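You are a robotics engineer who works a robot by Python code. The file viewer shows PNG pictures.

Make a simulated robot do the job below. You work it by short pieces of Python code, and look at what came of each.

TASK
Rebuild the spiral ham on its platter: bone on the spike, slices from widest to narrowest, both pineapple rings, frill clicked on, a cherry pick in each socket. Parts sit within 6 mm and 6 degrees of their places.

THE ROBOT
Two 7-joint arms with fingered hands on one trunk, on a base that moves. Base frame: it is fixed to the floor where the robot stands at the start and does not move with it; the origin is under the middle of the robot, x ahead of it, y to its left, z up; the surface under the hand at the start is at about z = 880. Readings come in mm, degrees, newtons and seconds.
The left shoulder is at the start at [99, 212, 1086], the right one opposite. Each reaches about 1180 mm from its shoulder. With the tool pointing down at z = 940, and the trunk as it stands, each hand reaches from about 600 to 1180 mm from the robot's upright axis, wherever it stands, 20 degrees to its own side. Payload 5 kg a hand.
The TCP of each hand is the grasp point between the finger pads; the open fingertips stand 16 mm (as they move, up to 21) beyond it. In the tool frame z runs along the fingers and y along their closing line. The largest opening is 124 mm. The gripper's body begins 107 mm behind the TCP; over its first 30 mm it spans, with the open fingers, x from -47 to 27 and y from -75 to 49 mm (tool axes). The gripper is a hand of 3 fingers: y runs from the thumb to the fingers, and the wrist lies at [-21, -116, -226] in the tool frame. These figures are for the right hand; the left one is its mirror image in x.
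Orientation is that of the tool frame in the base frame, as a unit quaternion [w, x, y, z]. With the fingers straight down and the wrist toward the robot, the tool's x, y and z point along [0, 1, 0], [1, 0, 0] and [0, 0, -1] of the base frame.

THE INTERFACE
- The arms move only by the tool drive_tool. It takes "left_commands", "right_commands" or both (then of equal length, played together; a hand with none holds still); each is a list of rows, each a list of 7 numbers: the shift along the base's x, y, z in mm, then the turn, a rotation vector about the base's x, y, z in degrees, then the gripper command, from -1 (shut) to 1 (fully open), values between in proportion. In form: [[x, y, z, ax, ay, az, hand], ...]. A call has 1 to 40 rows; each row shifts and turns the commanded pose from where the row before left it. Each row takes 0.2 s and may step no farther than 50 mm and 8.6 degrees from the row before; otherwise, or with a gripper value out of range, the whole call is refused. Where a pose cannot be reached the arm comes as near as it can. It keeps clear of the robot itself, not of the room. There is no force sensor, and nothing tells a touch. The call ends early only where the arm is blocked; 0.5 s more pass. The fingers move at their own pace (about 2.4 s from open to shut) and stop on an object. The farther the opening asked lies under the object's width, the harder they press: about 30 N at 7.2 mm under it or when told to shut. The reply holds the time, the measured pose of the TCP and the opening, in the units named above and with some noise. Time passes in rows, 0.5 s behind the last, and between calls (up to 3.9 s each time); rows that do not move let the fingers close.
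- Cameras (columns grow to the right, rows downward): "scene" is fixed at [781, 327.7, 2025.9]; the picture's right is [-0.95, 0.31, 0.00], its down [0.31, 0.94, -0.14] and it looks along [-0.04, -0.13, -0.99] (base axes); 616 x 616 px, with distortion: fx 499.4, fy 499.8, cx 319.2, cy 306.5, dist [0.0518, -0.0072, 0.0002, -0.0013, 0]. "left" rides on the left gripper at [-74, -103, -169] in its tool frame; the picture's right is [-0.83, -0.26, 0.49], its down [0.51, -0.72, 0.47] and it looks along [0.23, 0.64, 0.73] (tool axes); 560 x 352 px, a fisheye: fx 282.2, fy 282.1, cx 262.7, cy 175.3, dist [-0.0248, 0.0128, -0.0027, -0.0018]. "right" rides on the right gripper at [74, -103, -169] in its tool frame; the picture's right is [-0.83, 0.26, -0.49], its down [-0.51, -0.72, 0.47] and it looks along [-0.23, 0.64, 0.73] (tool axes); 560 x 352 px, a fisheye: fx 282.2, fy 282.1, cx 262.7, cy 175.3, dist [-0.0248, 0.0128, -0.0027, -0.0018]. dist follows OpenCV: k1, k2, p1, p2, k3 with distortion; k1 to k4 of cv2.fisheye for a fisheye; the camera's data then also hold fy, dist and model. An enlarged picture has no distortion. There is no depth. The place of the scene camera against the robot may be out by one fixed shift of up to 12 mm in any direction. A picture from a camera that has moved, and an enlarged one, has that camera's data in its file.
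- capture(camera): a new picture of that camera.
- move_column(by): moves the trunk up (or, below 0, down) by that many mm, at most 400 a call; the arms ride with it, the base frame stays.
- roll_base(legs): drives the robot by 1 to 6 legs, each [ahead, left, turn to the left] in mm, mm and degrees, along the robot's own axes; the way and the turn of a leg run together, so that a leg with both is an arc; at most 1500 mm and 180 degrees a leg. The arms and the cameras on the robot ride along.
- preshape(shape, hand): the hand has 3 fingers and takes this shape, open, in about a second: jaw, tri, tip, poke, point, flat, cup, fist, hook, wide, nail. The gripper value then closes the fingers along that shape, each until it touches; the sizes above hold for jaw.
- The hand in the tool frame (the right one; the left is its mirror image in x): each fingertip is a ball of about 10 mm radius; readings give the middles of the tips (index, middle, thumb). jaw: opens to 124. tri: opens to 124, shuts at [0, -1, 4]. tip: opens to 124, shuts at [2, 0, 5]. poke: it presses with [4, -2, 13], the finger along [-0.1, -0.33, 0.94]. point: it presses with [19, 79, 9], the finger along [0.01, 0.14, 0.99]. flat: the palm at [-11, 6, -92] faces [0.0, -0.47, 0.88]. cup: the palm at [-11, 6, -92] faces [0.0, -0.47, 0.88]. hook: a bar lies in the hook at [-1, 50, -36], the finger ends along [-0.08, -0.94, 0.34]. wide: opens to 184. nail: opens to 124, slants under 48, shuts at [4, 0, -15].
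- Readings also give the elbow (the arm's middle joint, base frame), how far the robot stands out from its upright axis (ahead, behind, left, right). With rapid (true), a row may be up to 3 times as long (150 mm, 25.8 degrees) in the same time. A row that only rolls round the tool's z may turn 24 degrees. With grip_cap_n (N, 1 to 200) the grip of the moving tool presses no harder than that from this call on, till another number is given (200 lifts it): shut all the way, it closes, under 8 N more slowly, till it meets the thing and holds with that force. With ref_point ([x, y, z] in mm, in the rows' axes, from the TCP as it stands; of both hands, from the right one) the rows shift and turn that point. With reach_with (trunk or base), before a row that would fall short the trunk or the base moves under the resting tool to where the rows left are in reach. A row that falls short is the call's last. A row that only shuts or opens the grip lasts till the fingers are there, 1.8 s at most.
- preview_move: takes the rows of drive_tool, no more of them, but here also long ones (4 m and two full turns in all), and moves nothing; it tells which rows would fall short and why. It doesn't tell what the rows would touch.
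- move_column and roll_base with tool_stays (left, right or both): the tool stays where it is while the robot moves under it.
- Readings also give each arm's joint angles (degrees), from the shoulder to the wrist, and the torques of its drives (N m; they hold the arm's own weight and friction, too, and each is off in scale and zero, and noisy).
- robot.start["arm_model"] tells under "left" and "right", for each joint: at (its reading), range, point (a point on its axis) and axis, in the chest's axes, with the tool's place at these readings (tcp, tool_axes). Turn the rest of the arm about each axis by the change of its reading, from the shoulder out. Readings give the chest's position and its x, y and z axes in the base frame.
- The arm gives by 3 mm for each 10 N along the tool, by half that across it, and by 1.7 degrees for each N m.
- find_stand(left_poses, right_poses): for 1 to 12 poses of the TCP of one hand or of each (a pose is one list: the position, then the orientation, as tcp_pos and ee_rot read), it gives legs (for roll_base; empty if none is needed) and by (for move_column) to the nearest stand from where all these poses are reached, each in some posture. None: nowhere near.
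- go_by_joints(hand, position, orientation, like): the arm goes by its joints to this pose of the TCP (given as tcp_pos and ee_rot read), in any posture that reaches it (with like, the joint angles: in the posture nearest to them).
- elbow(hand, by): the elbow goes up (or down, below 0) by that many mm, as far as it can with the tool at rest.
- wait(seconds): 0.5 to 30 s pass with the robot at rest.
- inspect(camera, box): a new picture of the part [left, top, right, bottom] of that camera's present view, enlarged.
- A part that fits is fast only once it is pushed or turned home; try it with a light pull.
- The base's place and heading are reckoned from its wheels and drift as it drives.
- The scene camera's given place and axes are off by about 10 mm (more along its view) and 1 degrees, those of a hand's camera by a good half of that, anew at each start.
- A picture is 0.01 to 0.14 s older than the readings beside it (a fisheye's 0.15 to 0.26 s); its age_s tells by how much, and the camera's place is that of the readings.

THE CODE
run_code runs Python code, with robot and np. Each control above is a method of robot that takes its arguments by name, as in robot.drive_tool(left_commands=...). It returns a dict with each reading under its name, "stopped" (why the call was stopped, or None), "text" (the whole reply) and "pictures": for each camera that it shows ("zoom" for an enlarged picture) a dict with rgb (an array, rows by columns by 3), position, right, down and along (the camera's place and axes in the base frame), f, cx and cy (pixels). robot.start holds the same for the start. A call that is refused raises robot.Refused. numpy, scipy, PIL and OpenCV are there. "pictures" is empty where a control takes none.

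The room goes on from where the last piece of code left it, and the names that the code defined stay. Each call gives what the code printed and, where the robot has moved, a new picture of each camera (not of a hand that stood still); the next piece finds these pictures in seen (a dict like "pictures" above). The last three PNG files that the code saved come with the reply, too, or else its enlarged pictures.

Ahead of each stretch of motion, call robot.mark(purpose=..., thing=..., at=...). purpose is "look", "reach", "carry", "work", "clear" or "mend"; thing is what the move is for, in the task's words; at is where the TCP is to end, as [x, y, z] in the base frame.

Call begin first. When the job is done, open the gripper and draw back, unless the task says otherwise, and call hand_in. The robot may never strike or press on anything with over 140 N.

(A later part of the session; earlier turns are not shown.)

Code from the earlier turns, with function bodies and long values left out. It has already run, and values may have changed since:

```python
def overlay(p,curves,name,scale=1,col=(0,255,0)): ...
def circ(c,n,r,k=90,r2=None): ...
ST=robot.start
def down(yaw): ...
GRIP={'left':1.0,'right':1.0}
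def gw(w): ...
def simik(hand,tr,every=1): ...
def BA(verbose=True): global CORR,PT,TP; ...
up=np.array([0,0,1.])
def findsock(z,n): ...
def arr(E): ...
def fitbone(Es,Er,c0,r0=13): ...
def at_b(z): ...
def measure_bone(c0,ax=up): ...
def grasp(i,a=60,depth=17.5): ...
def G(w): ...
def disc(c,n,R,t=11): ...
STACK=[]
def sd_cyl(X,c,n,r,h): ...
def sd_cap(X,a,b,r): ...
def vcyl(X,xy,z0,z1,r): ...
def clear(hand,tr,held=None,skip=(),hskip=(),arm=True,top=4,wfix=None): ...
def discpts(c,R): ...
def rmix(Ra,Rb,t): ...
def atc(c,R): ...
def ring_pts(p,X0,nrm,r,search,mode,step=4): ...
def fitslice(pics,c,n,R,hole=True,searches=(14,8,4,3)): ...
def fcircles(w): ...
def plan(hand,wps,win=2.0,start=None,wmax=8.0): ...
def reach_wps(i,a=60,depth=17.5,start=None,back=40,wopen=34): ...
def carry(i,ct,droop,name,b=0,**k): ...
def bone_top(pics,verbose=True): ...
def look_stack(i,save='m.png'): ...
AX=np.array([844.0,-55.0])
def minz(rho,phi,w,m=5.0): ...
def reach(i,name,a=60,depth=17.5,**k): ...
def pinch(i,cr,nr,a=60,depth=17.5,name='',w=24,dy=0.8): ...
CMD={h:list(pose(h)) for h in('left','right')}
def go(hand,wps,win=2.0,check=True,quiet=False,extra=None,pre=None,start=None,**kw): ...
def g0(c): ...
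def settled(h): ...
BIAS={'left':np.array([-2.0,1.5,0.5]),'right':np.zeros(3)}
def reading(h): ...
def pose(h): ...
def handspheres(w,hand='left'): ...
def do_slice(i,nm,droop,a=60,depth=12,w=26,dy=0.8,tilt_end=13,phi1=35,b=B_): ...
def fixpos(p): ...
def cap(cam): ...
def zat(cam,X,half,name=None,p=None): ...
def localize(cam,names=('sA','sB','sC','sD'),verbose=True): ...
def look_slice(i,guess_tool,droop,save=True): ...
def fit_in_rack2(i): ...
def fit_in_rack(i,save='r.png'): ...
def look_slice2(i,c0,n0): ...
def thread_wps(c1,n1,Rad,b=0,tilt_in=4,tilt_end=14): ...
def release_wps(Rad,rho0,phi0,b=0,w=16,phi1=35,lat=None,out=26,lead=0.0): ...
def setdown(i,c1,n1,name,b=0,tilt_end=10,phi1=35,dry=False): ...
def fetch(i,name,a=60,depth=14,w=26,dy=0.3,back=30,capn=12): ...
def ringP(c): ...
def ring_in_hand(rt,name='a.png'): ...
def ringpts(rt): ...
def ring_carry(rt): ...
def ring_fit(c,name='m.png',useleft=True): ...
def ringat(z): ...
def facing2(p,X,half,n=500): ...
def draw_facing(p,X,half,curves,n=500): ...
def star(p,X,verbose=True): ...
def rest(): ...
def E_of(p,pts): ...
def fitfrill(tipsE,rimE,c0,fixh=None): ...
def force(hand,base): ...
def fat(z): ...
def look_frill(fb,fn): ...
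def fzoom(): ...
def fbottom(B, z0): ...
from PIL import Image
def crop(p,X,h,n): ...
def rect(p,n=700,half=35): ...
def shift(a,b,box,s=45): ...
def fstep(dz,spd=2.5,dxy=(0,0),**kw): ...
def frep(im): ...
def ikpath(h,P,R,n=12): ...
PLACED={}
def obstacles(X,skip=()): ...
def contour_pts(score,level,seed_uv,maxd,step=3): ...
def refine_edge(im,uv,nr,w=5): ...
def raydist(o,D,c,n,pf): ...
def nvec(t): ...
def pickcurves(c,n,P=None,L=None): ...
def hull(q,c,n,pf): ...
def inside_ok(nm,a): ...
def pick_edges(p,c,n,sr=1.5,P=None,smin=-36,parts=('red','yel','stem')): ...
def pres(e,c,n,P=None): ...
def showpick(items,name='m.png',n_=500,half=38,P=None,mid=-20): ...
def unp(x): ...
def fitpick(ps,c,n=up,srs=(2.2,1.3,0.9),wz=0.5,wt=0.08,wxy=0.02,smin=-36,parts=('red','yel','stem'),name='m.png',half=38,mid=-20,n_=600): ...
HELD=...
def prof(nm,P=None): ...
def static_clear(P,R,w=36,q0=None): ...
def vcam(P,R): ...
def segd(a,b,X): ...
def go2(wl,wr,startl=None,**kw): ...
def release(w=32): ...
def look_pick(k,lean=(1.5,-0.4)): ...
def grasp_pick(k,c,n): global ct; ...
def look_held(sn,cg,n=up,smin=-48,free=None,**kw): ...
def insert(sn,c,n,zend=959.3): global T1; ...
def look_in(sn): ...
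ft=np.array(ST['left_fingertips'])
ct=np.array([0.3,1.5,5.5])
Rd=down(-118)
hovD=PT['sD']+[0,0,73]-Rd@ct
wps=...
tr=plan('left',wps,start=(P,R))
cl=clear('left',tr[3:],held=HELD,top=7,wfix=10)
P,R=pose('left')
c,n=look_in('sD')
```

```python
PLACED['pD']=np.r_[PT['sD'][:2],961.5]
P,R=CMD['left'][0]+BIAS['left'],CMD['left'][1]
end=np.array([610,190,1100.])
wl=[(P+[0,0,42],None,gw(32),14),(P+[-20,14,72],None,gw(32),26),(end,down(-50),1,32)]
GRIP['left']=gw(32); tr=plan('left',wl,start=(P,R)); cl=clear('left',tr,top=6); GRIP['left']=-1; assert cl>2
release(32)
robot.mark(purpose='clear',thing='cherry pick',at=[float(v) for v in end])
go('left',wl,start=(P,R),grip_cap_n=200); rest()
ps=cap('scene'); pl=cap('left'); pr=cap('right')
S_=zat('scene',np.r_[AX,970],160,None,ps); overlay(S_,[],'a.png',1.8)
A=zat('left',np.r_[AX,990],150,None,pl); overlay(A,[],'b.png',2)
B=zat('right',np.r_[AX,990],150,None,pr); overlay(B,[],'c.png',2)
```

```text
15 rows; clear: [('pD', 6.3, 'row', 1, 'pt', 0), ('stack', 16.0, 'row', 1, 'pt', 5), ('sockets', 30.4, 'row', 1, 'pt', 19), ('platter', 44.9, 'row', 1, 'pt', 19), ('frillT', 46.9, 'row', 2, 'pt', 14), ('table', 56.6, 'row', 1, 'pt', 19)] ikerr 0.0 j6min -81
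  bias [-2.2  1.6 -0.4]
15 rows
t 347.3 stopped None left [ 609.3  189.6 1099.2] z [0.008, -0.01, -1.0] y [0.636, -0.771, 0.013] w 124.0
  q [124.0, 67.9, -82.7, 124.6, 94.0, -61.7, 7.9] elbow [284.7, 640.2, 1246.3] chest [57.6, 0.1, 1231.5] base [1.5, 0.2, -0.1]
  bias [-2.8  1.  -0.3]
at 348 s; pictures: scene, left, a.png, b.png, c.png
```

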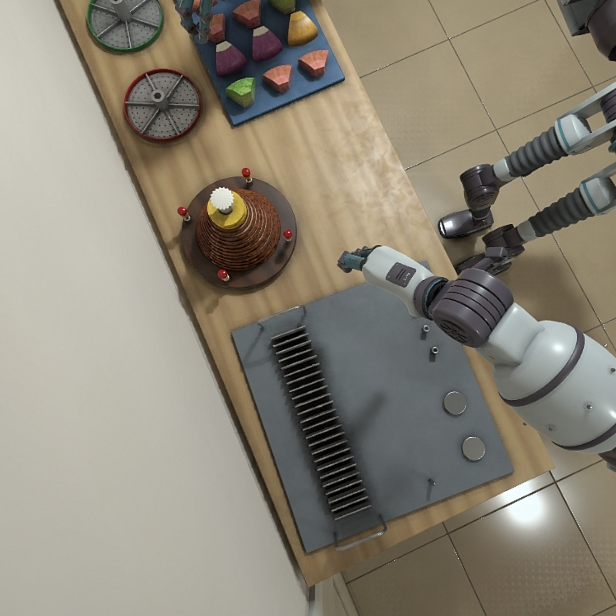

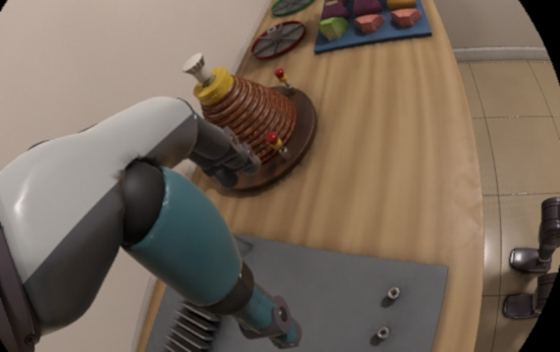

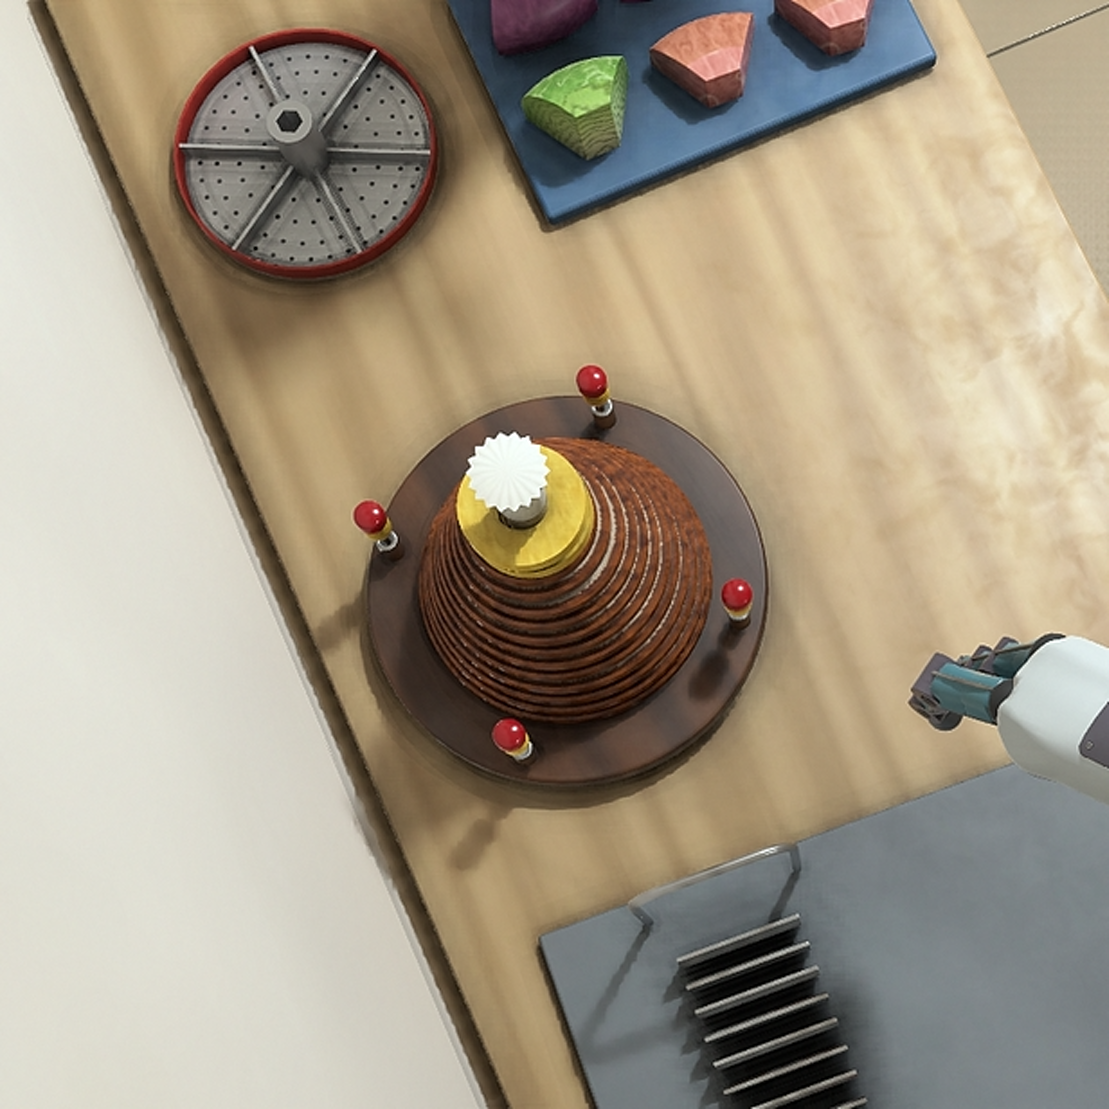

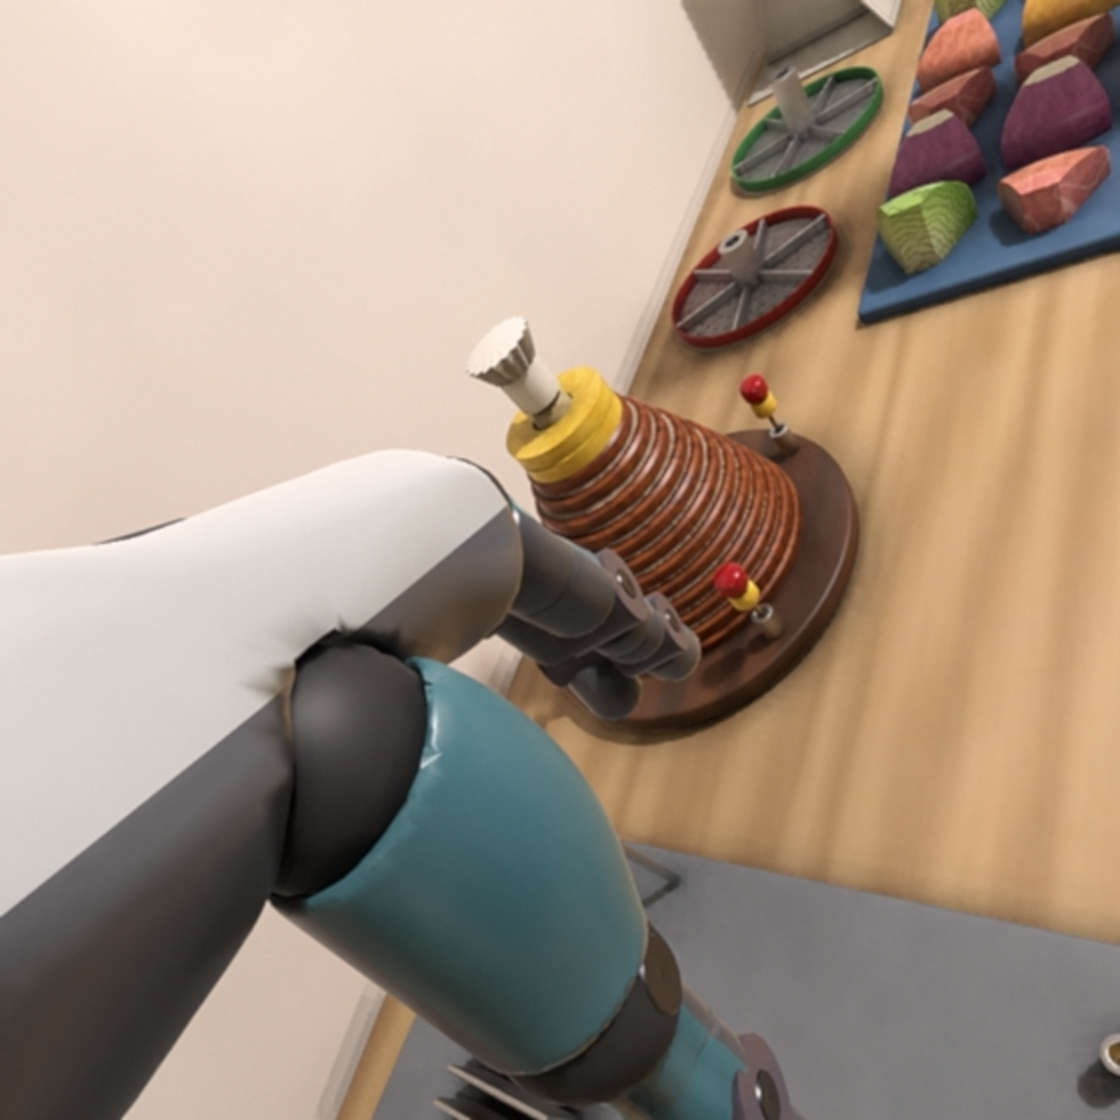

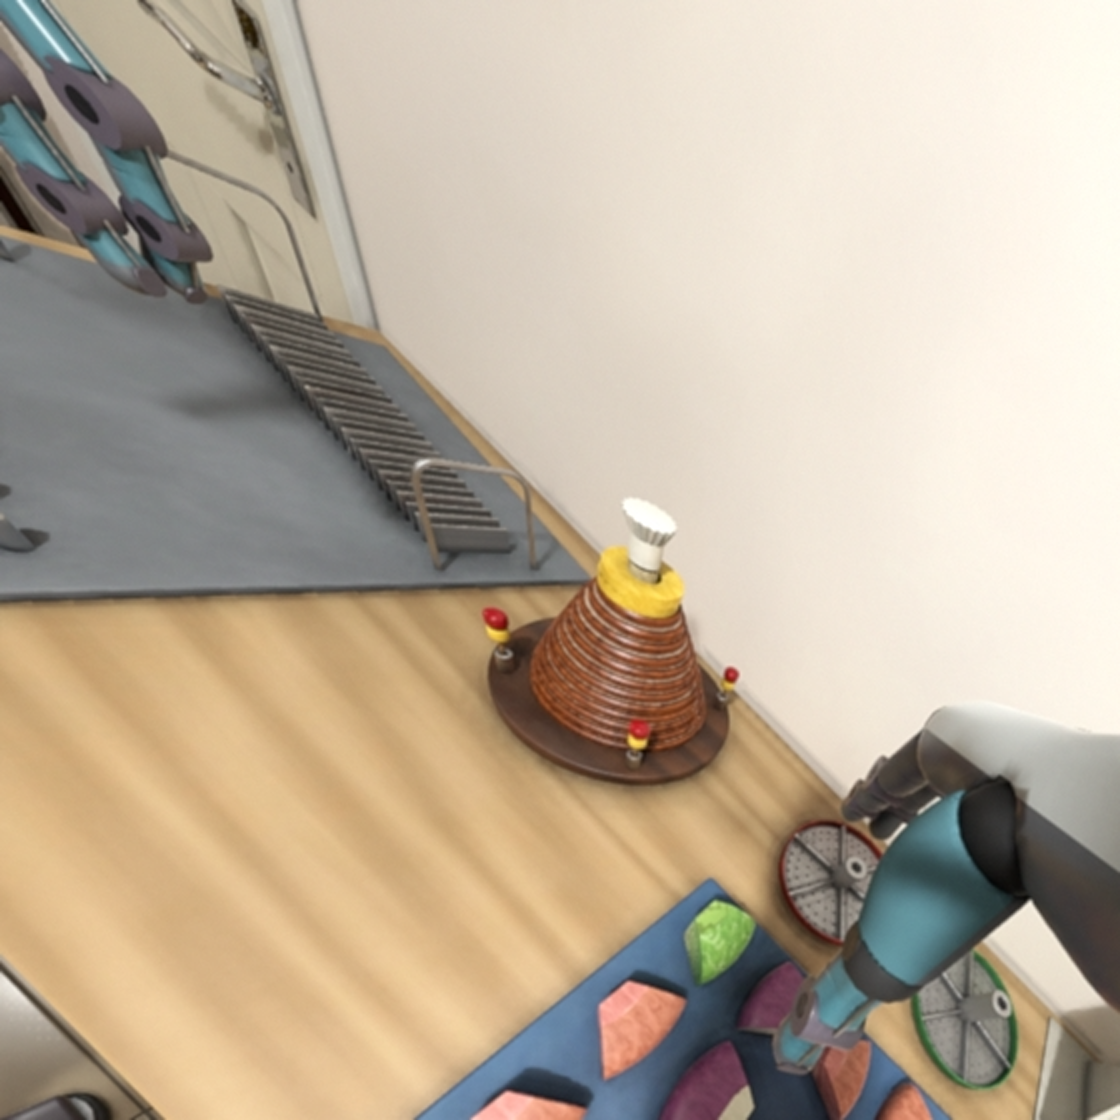

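```python
pr['fix']=np.array([0.05,-0.17,-0.03,0.4,0.06,0.3]); items=[]
for sn in('sA','sB','sC','sD'):
    cg=np.r_[PT[sn][:2],961.5]; vs=[zat('scene',cg+[0,0,-15],45,None,ps)]
    if sn!='sC': vs.append(zat('right',cg+[0,0,-20],45,None,pr))
    print(sn,end=' '); c,n=fitpick(vs,cg,up,wz=0.3,smin=-34,name=None); print('    off axis',(c[:2]-PT[sn][:2]).round(1)); items+=[(v,c,n,None) for v in vs]
showpick(items,'m.png',n_=400)
B=zat('right',np.r_[AX,1000],85,None,pr); S_=zat('scene',np.r_[AX,985],115,None,ps)
cur=[circ(np.r_[AX,z1],up,r) for z0,z1,r in STACK]+[circ(np.r_[AX,1065.7],up,14),circ(np.r_[AX,1103.7],up,22.3)]
print([(round(z1,1),round(r,1)) for z0,z1,r in STACK])
overlay(S_,cur,'a.png',1.8)
s0=robot.start['pictures']['scene']['rgb']
Image.fromarray(np.hstack([s0,ps['rgb']])).resize((1848,924),Image.LANCZOS).save('b.png')
```

```text
sA pick [ 787.  -154.4  961.7] lean [ 1.6 -1.8] edges [[81, 34, 0], [76, 42, 9]] med 0.28
    off axis [ 0.3 -0.2]
sB pick [ 942.1 -113.2  961.8] lean [ 0.9 -0.4] edges [[76, 32, 0], [68, 47, 20]] med 0.17
    off axis [-1.2 -0.8]
sC pick [901.3  44.4 961.9] lean [ 0.7 -0.7] edges [[77, 28, 0]] med 0.08
    off axis [-0.1  0.1]
sD pick [743.7   4.7 961.8] lean [1.5 0.9] edges [[74, 23, 0], [61, 53, 19]] med 0.19
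    off axis [-1.   2.4]
[(np.float64(913.4), 94.7), (np.float64(924.3), 90.2), (np.float64(935.2), 86.2), (np.float64(946.1), 81.0), (np.float64(957.1), 77.2), (np.float64(968.3), 72.5), (np.float64(979.3), 67.7), (np.float64(990.2), 61.6), (np.float64(1001.1), 57.0), (np.float64(1012.0), 51.3), (np.float64(1022.9), 45.1), (np.float64(1033.8), 38.7), (1053.8, 37)]
at 348 s; pictures: m.png, a.png, b.png
```

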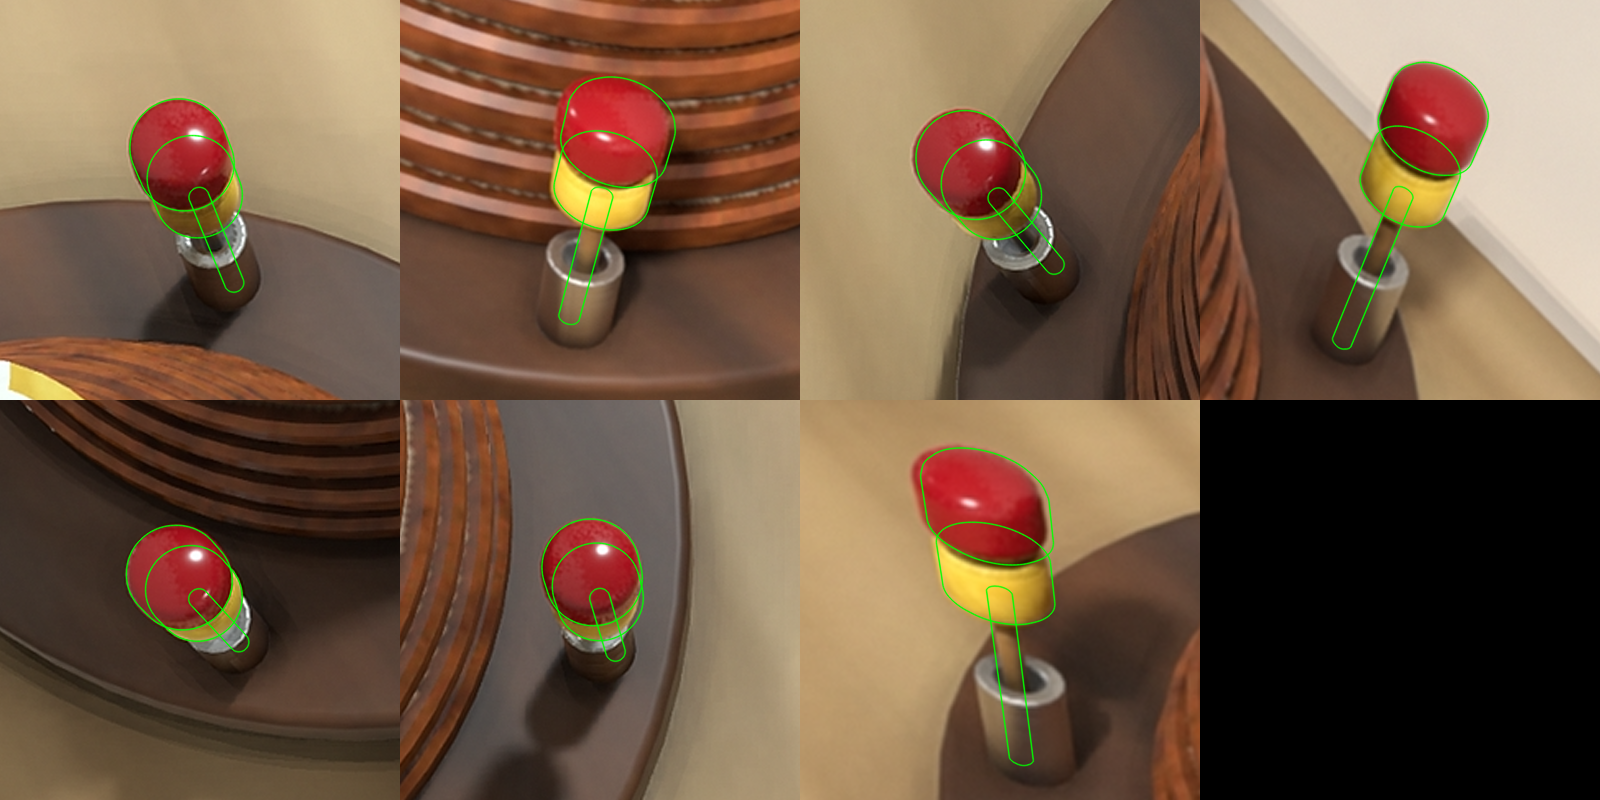

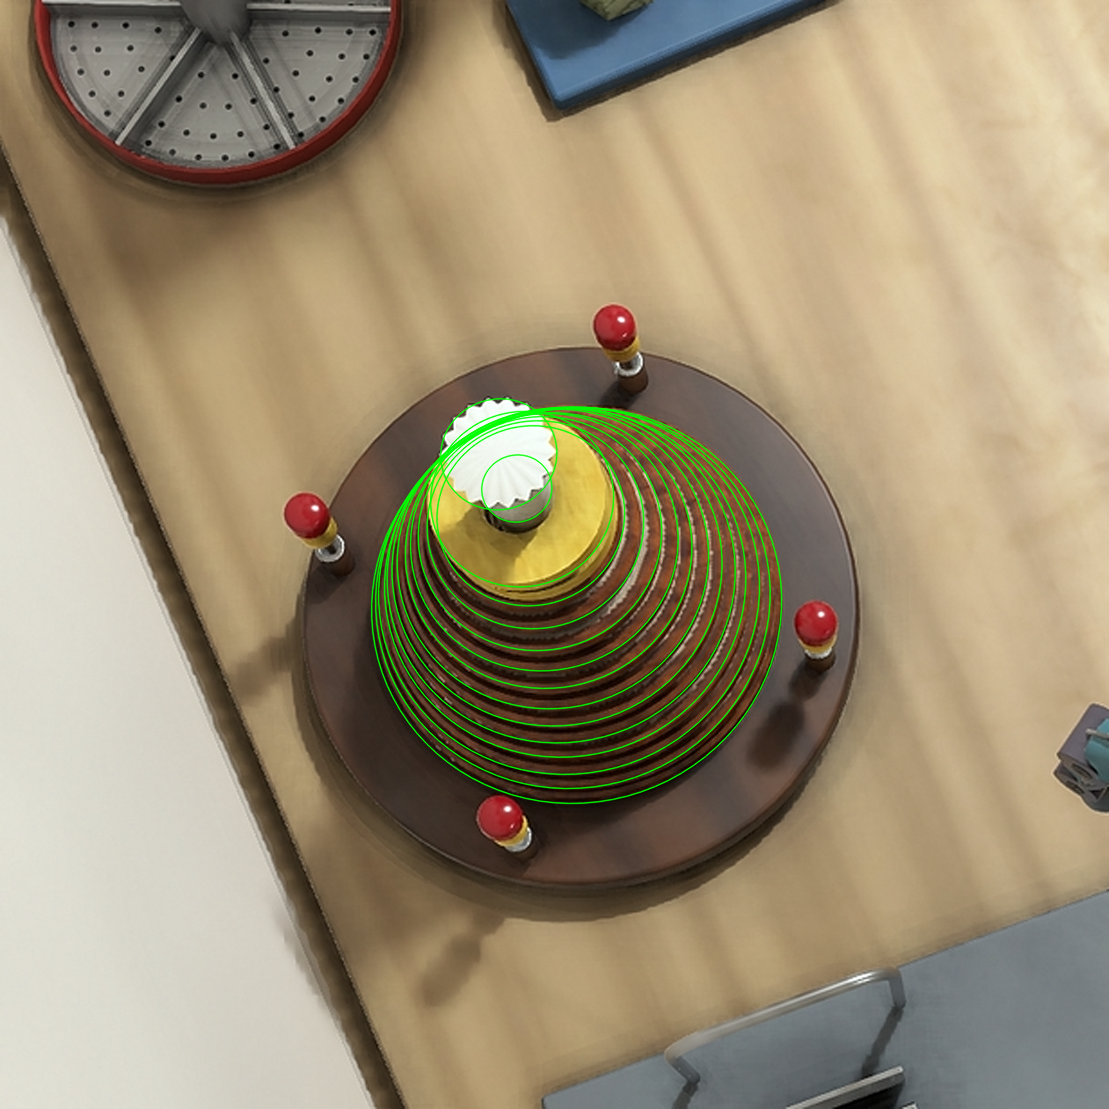

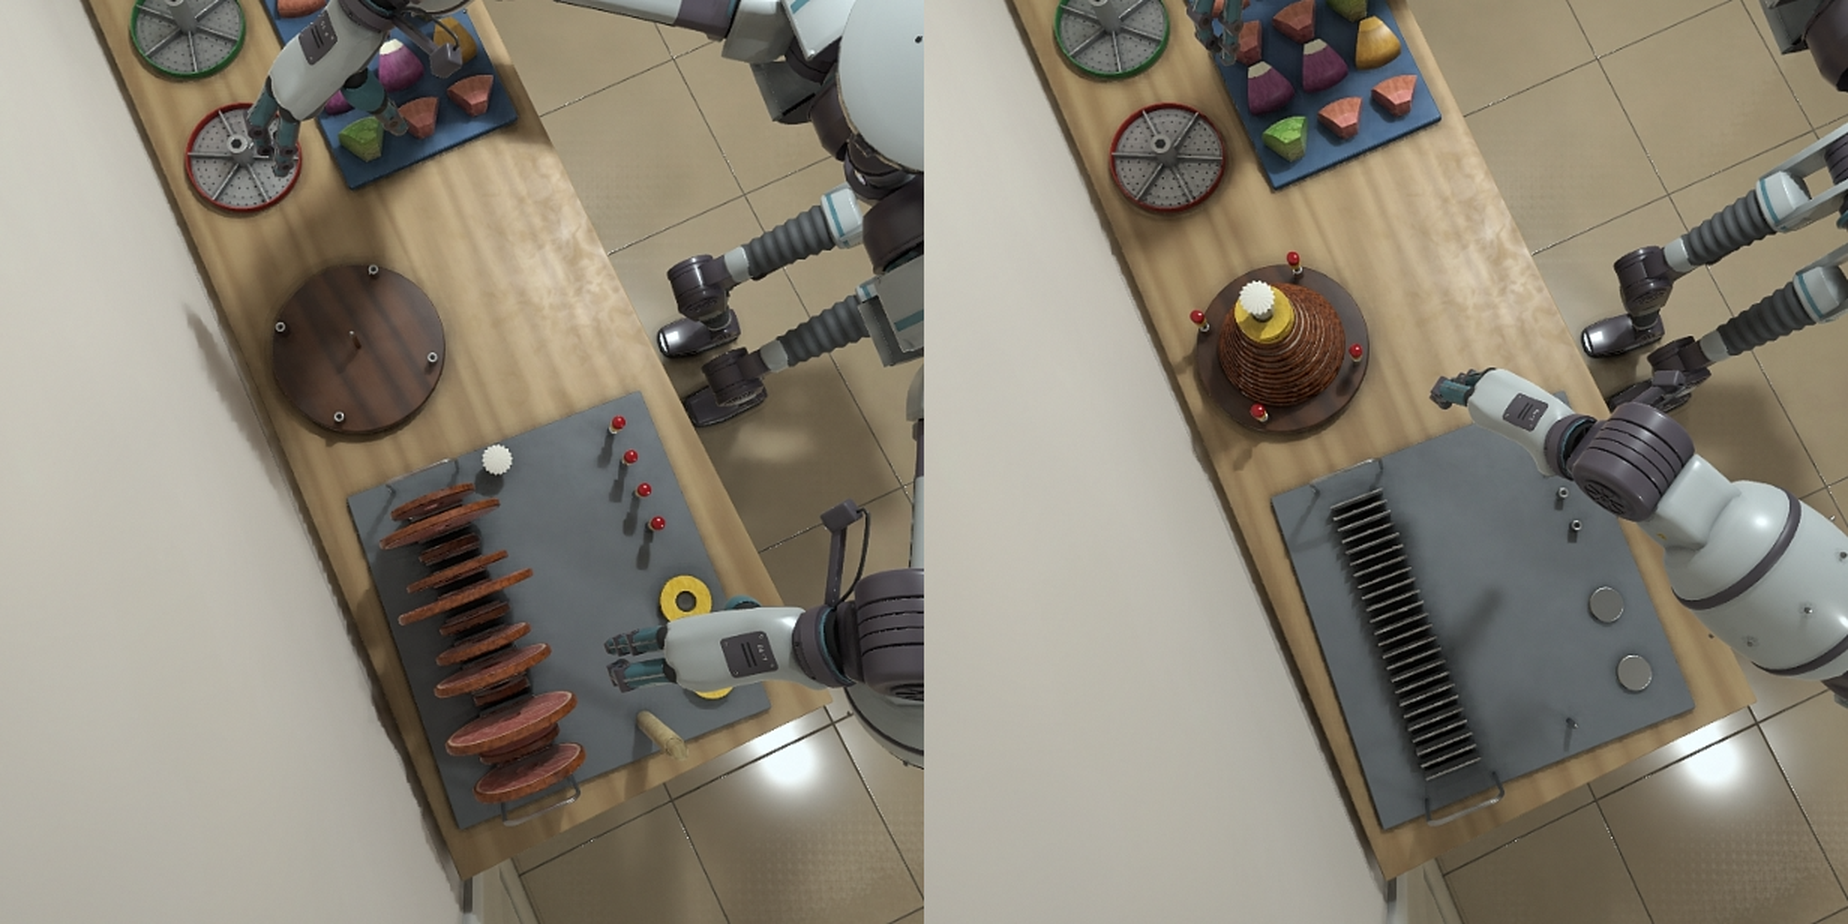

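Request:
hand_in()

```text
Handed in.
```

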